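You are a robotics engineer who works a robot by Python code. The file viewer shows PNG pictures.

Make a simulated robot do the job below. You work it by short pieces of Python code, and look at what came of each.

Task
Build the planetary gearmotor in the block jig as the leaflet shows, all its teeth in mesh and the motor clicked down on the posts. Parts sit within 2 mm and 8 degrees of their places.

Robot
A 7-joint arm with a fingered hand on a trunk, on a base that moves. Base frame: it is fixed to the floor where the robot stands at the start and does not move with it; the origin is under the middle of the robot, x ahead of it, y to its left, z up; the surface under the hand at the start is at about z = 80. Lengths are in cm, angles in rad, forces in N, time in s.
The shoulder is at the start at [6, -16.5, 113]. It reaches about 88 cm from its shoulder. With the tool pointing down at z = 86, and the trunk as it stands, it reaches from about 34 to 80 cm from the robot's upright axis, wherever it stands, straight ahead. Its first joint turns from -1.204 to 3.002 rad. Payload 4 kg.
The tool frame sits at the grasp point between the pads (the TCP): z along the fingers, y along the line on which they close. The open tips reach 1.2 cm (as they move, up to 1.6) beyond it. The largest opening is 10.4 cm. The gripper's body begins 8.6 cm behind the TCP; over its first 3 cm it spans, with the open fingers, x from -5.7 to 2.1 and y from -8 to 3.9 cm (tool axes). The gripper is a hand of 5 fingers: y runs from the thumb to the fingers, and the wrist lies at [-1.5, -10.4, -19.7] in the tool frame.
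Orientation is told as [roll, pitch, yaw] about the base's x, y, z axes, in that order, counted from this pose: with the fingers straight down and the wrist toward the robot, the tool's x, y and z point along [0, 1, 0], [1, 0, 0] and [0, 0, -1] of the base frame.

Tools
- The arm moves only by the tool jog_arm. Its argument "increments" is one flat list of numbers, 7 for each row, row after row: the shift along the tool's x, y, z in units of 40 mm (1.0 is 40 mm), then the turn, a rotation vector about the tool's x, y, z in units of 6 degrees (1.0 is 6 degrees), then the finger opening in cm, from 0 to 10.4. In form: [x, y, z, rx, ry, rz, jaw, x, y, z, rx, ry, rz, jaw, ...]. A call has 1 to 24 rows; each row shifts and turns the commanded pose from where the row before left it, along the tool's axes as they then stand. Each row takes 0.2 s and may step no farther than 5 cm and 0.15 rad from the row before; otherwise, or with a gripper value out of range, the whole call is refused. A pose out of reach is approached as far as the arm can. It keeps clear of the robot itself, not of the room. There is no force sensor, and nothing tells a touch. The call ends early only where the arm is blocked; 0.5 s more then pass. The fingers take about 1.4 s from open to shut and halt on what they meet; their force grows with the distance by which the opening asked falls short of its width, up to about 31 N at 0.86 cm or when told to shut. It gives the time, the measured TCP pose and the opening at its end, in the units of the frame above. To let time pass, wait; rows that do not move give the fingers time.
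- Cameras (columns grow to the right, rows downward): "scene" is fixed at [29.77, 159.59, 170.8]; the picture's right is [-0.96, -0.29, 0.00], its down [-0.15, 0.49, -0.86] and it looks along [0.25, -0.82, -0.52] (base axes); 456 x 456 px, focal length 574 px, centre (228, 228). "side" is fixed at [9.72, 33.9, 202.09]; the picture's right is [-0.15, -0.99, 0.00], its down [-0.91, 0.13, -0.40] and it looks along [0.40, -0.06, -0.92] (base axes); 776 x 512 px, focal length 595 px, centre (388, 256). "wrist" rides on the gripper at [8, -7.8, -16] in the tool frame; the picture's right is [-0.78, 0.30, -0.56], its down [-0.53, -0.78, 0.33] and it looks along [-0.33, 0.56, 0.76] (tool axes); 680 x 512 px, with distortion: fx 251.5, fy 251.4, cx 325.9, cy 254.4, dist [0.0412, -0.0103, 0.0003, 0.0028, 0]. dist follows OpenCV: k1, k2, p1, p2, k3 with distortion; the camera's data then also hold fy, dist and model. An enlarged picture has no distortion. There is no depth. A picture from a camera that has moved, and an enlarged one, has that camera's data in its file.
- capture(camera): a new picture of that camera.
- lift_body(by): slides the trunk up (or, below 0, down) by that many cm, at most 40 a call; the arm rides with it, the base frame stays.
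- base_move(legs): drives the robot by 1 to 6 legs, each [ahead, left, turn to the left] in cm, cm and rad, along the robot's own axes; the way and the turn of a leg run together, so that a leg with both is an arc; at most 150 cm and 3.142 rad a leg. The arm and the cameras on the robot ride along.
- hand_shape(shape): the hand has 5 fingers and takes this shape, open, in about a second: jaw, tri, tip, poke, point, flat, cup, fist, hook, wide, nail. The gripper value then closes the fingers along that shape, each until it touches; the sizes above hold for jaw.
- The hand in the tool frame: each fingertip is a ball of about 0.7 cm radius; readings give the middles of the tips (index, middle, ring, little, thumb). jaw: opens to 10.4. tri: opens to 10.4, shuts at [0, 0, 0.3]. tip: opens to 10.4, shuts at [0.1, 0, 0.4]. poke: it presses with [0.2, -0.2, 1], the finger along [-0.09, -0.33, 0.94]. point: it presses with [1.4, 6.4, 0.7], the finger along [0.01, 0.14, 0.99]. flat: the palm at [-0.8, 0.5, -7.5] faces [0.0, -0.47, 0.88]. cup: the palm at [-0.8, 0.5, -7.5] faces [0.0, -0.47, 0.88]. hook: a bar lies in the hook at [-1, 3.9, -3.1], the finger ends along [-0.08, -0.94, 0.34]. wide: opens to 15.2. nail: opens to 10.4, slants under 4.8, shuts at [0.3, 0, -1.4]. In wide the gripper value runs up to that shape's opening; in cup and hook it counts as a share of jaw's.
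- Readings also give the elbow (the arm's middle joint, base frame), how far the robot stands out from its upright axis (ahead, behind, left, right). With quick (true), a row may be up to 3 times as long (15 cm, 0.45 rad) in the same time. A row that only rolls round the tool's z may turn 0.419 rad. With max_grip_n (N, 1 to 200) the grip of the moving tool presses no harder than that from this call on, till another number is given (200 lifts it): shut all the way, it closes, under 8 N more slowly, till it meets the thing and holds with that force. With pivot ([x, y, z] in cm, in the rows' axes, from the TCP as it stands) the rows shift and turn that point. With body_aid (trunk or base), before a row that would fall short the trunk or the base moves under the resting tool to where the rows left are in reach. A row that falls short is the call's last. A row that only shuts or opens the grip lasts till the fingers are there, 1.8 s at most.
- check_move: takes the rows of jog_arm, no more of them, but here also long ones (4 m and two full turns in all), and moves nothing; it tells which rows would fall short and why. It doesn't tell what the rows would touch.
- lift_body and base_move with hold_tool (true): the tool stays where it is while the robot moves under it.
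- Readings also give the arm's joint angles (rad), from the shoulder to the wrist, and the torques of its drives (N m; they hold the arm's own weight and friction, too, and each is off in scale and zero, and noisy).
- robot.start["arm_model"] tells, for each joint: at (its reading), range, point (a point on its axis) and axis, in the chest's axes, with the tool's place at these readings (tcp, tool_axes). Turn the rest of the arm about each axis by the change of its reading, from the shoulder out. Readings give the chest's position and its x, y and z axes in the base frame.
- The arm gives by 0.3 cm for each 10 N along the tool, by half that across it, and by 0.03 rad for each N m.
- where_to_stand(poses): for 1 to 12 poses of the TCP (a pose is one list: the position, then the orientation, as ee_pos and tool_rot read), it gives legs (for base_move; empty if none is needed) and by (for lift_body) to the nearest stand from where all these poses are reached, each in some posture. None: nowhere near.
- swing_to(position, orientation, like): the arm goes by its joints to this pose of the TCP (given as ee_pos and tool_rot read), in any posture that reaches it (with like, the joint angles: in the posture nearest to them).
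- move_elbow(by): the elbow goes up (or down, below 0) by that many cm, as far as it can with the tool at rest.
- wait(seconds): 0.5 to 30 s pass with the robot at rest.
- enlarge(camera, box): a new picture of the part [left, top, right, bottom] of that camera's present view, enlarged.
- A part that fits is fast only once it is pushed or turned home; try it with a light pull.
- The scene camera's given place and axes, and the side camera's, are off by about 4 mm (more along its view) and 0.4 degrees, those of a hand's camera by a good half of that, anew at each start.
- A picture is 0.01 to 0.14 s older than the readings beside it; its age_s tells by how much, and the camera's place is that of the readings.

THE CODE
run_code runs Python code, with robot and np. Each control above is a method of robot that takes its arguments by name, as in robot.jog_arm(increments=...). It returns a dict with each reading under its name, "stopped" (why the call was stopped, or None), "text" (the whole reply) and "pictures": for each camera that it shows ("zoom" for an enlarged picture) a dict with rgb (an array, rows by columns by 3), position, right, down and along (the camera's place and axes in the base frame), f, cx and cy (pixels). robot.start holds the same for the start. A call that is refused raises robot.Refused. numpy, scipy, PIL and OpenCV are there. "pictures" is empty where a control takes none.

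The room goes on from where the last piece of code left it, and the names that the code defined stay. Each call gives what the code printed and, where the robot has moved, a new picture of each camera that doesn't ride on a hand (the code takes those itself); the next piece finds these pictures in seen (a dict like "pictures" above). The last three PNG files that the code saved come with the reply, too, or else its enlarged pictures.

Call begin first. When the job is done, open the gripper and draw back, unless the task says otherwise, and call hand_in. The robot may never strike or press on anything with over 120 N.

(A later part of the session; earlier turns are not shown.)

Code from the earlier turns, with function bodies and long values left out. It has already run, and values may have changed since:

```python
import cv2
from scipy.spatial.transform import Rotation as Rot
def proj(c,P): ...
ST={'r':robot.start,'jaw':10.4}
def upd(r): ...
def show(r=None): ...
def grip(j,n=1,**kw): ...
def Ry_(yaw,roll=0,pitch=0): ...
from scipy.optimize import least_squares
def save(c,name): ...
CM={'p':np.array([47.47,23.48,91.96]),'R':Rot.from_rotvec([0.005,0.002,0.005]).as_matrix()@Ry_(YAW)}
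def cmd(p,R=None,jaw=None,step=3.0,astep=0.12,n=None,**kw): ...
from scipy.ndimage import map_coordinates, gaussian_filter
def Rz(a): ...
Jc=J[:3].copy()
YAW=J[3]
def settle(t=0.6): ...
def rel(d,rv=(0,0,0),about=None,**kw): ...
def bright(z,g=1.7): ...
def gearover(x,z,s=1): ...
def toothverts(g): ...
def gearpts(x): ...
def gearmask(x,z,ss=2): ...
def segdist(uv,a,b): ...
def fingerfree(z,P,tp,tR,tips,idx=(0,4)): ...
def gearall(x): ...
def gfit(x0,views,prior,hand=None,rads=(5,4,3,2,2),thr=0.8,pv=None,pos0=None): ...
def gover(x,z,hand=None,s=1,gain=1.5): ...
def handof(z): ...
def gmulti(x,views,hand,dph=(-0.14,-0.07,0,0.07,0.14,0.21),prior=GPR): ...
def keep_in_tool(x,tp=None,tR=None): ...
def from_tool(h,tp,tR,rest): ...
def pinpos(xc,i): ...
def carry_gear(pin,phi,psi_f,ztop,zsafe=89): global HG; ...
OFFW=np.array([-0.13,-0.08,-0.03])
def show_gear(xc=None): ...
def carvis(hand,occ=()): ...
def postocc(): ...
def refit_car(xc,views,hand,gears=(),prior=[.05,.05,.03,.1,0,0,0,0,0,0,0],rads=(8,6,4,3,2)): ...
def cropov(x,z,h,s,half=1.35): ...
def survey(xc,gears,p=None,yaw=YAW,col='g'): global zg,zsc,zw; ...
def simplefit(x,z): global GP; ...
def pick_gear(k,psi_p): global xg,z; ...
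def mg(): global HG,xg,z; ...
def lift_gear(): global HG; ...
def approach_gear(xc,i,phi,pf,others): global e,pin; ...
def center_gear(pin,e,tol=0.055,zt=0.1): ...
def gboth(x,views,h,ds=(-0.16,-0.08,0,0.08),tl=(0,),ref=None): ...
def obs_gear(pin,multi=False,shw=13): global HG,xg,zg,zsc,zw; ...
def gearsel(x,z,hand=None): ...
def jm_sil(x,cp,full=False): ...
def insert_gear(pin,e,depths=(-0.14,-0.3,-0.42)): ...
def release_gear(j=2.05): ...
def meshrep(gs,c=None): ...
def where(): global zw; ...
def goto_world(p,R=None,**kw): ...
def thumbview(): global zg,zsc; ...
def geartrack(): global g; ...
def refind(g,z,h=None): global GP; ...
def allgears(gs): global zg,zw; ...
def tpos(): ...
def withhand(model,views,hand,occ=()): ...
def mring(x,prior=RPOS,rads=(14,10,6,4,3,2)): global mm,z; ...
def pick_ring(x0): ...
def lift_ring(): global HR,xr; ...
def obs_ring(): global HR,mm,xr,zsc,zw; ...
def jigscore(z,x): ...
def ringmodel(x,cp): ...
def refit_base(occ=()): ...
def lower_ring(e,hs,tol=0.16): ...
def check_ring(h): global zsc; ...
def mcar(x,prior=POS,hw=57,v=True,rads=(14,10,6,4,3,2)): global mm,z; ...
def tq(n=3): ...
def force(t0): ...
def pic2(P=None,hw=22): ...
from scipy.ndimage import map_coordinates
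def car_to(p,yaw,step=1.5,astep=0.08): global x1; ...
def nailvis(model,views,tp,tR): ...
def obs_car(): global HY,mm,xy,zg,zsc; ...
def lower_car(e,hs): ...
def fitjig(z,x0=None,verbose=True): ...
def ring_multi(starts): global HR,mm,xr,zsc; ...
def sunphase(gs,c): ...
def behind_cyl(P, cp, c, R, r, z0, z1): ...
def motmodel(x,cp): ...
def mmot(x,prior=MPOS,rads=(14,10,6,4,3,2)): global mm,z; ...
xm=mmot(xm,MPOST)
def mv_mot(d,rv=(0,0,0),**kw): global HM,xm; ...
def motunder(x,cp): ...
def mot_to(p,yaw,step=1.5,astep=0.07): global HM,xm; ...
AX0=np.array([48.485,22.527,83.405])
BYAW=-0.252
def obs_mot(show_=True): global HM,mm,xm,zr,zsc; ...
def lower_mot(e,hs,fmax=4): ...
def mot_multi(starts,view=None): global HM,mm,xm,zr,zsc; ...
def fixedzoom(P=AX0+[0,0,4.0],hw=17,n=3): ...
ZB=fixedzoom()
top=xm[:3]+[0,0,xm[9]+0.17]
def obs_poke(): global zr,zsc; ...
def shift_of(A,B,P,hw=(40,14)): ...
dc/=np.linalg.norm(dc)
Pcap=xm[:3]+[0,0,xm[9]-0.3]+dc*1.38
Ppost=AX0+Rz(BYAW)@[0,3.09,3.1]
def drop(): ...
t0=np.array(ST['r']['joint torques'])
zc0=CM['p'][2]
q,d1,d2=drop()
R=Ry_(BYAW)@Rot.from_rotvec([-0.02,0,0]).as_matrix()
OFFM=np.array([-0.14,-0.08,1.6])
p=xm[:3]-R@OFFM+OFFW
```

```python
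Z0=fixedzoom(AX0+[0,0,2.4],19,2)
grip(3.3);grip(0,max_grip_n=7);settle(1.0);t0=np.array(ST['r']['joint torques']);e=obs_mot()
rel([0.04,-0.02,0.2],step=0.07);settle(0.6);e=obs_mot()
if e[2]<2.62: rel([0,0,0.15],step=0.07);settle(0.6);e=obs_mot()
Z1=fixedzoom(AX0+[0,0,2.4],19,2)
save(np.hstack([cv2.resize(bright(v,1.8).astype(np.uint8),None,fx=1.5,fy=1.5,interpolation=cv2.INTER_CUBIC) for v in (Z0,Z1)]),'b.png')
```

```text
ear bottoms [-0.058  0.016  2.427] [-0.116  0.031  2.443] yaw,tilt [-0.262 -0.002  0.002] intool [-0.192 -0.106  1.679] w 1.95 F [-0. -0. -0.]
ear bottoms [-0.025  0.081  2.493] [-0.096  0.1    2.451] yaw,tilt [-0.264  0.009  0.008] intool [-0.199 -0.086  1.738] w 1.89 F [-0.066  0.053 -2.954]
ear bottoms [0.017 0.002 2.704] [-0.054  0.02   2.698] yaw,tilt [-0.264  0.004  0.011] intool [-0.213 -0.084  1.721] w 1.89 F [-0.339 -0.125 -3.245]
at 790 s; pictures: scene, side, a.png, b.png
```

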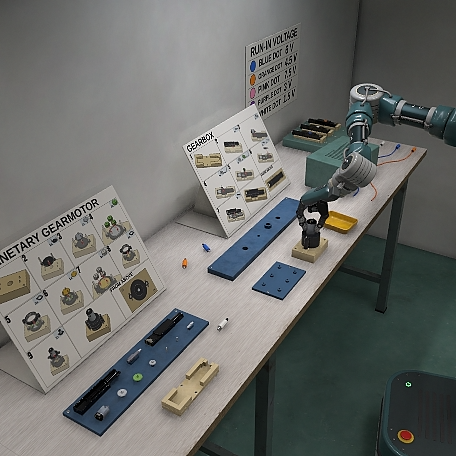

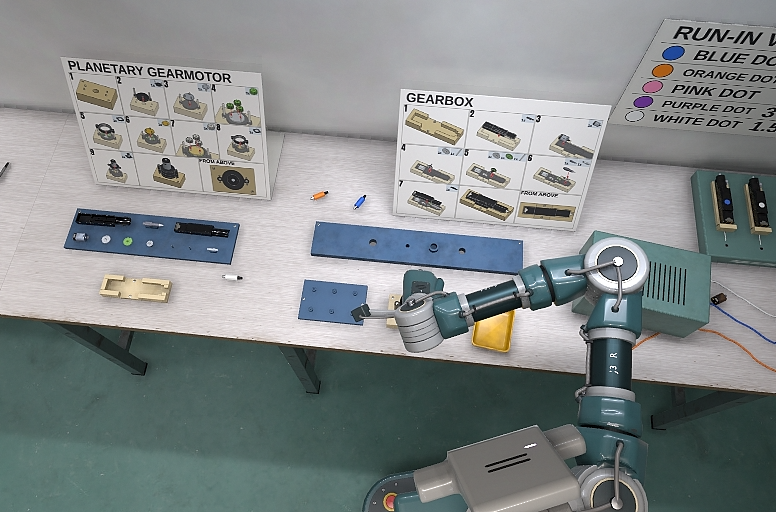

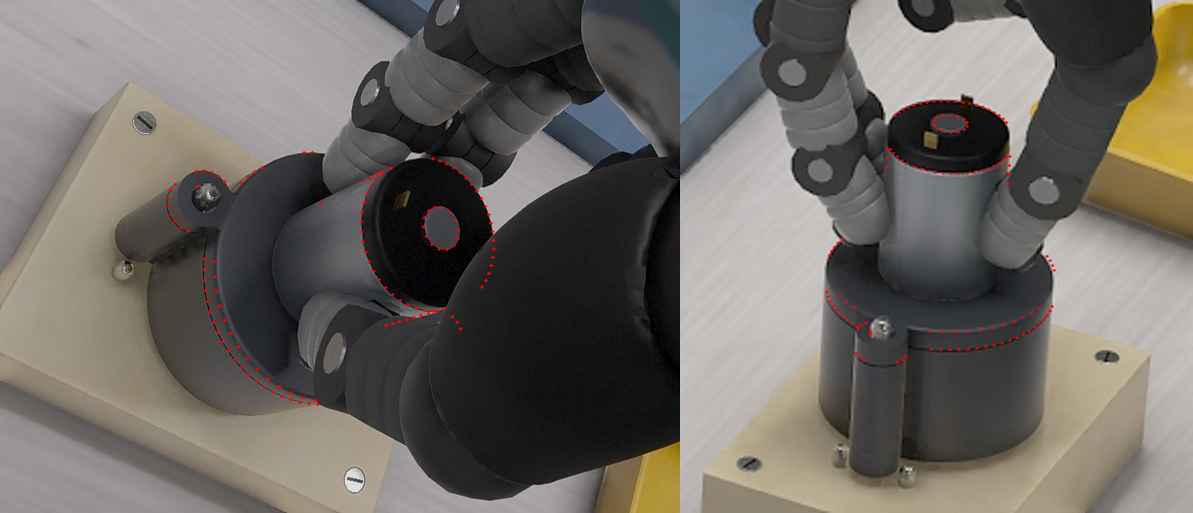

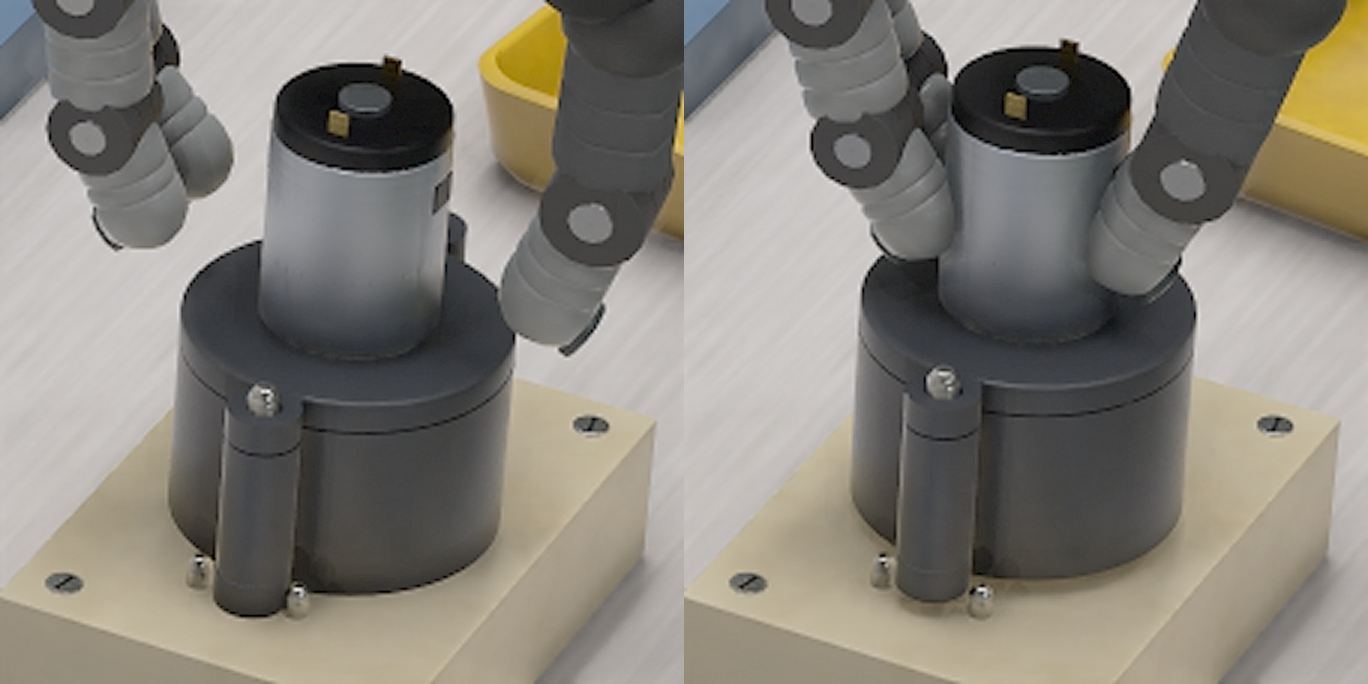

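```python
rel([0.01,0.0,-0.17],step=0.06);settle(0.6);e=obs_mot()
for i in range(4):
    if e[2]<2.47 and force(t0)[2]>-1.5: break
    rel(np.r_[np.clip(0.5*(Jc[:2]-xm[:2]),-0.03,0.03),-0.1],step=0.05);settle(0.6);e=obs_mot()
grip(2.4);settle(0.5);grip(3.2);settle(0.5);grip(5.0);settle(0.5)
rel([0,0,2],step=0.6);rel([0,0,4.5],step=1.5)
cmd(Jc+[0.5,-3,12.0],Ry_(YAW),jaw=7);settle()
mot_multi([(2.45,0,0),(2.38,0,0)]);print('motor - jig centre',xm[:3]-Jc,'yaw',xm[3]-YAW)
Z2=fixedzoom(AX0+[0,0,2.4],19,2)
Pb=AX0+dc*2.59+[0,0,-0.6]
print('base shift vs before pull',shift_of(Z0,Z2,Pb,(40,10)),'cap',shift_of(Z0,Z2,Pcap,(60,10)))
save(np.hstack([cv2.resize(bright(v,1.8).astype(np.uint8),None,fx=1.5,fy=1.5,interpolation=cv2.INTER_CUBIC) for v in (Z0,Z2)]),'b.png')
```

```text
ear bottoms [-0.063  0.114  2.538] [-0.027  0.106  2.468] yaw,tilt [-0.246  0.012  0.002] intool [-0.126 -0.107  1.726] w 1.89 F [-0.537 -0.208 -3.093]
ear bottoms [0.013 0.084 2.466] [0.003 0.087 2.418] yaw,tilt [-0.254  0.009  0.003] intool [-0.198 -0.14   1.764] w 1.63 F [-1.434  0.063  0.17 ]
[143, 138] ear bottoms [-0.005  0.052  2.439] [0.013 0.048 2.406] yaw,tilt [-0.249  0.005 -0.001] intool [ 2.633 -1.326  8.763]
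motor - jig centre [0.01  0.028 3.527] yaw 0.007001193698803421
base shift vs before pull (np.float64(0.002023931527702078), np.float64(0.005147490657104891)) cap (np.float64(-0.09248686828781687), np.float64(0.018096132823215372))
at 803 s; pictures: scene, side, a.png, b.png
```

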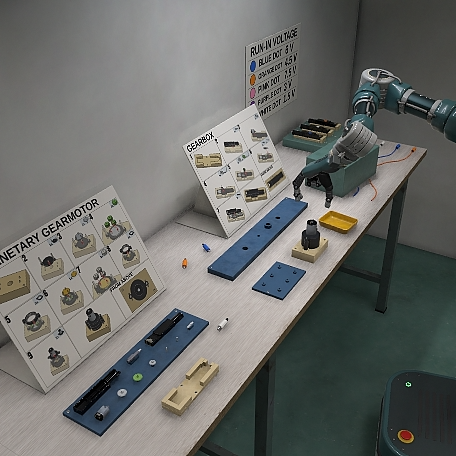

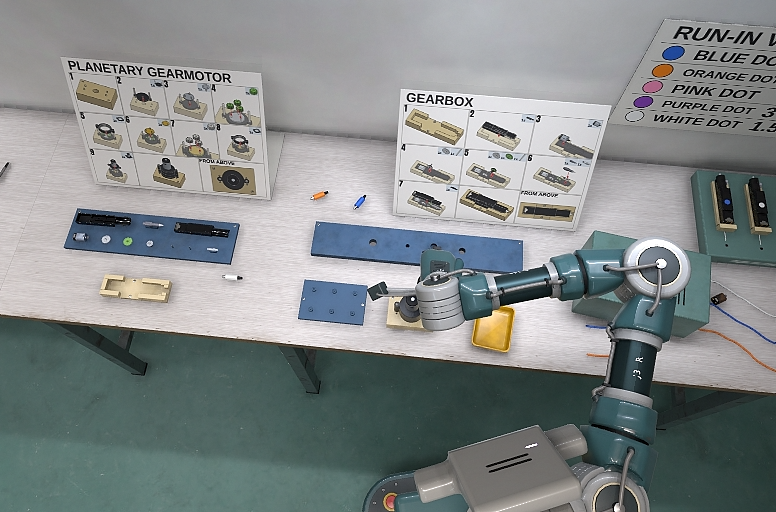

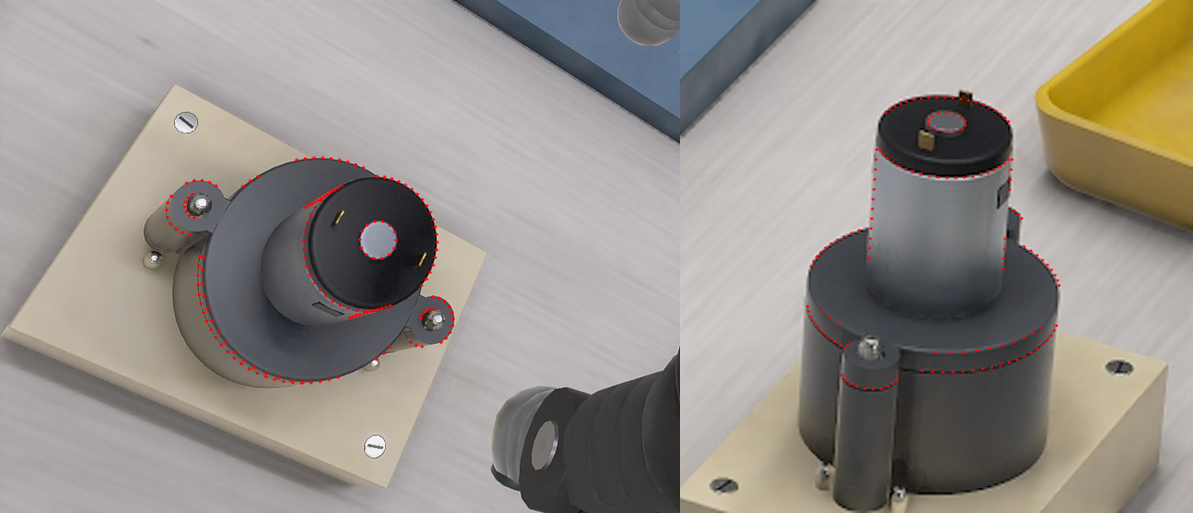

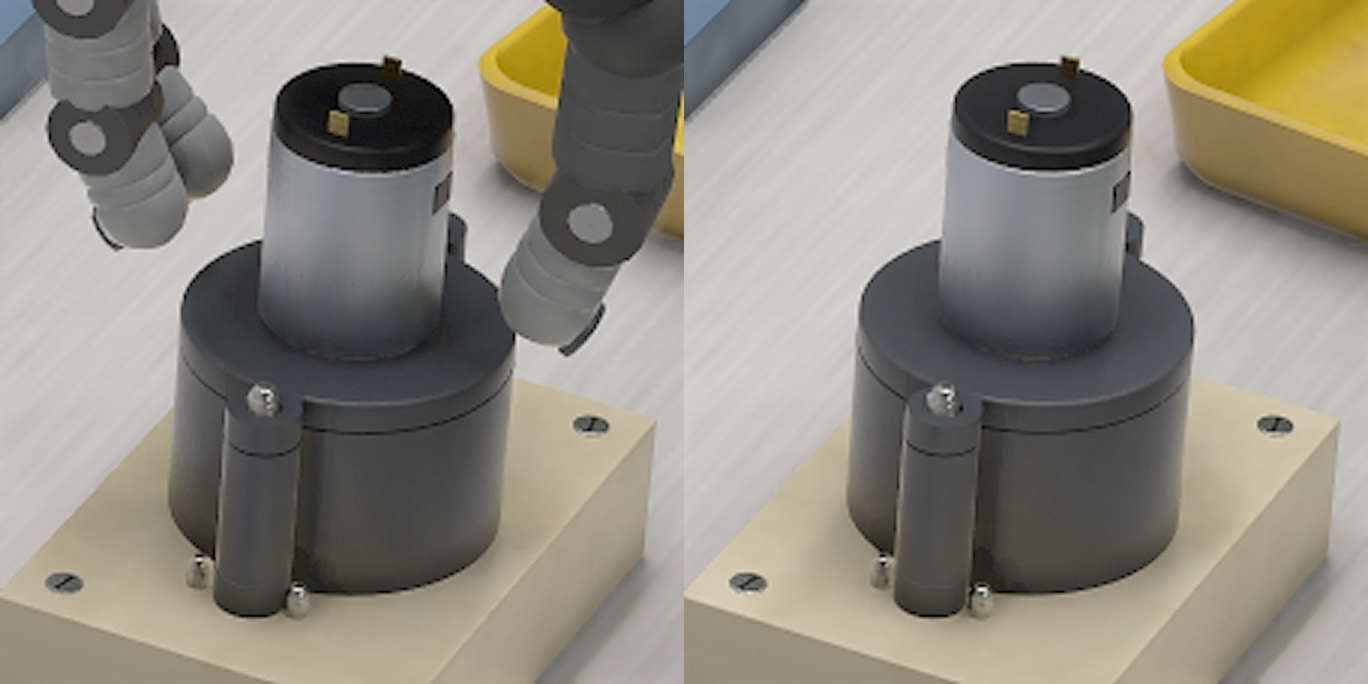

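```python
cmd(CM['p']+[0,0,8],jaw=10.4,step=2);cmd(CM['p']+[-4,-8,3],step=2);settle(2.0);show()
s1=robot.capture(camera='side')['pictures']['side'];s0=robot.start['pictures']['side']
save(np.vstack([s0['rgb'][40:400],s1['rgb'][40:400]]),'a.png')
Z3=fixedzoom(AX0+[0,0,2.4],19,2);print(shift_of(Z2,Z3,Pcap,(60,10)))
save(cv2.resize(bright(Z3,1.7).astype(np.uint8),None,fx=1.5,fy=1.5,interpolation=cv2.INTER_CUBIC),'b.png')
```

```text
t 808.3 pos [45.16, 11.77, 106.13] rot [-0.003, 0.003, -0.259] w 9.64 
 tips [[0.92, 5.92, 0.3], [-0.73, 5.86, 0.29], [-2.52, -0.69, -5.52], [-3.61, -0.8, -6.23], [0.02, -5.87, 0.12]] 
 q [1.941, 0.787, -1.508, 2.272, 1.34, -1.756, 1.681] tq [12.01, -1.64, 5.84, -4.11, -0.69, -0.04, -0.06] elb [30.51, -18.14, 122.87]
(np.float64(-0.001612482193988784), np.float64(-0.00029251085894361356))
at 810 s; pictures: scene, side, a.png, b.png
```

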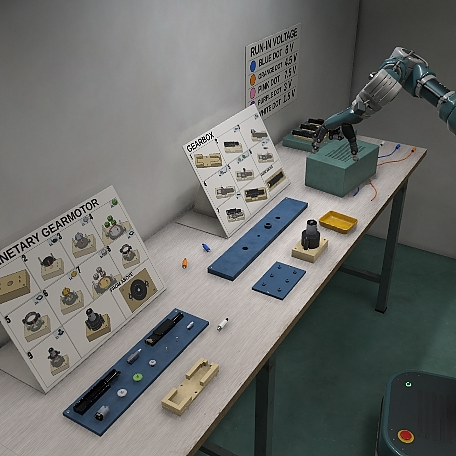

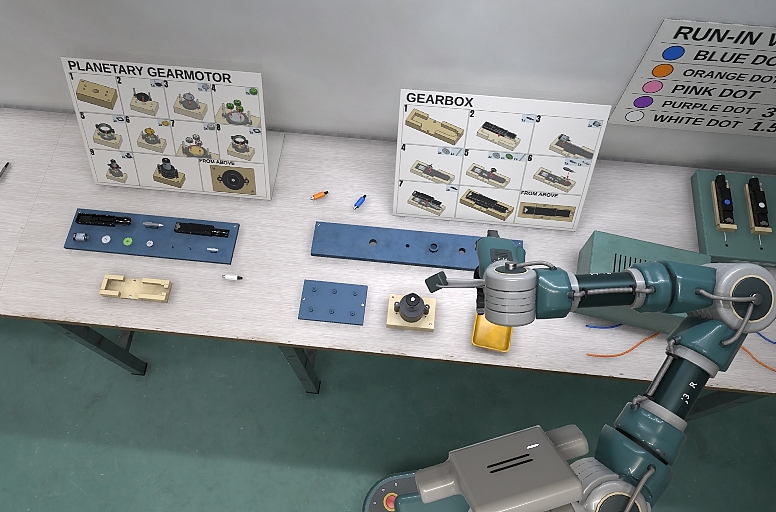

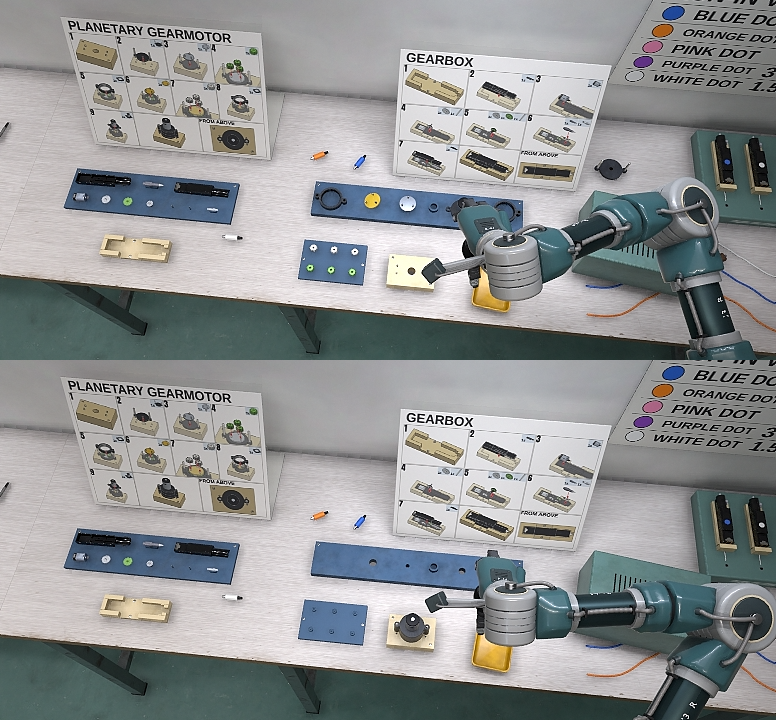

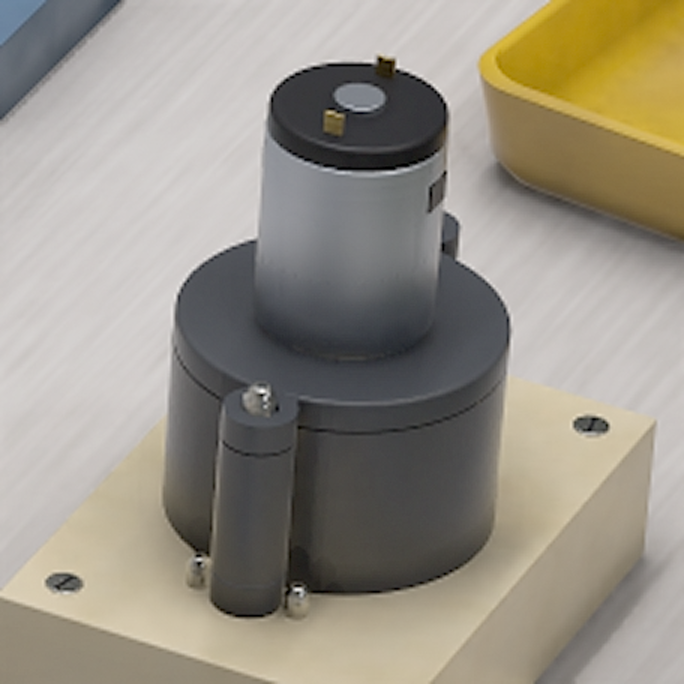

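Request:
hand_in()

```text
Handed in.
```

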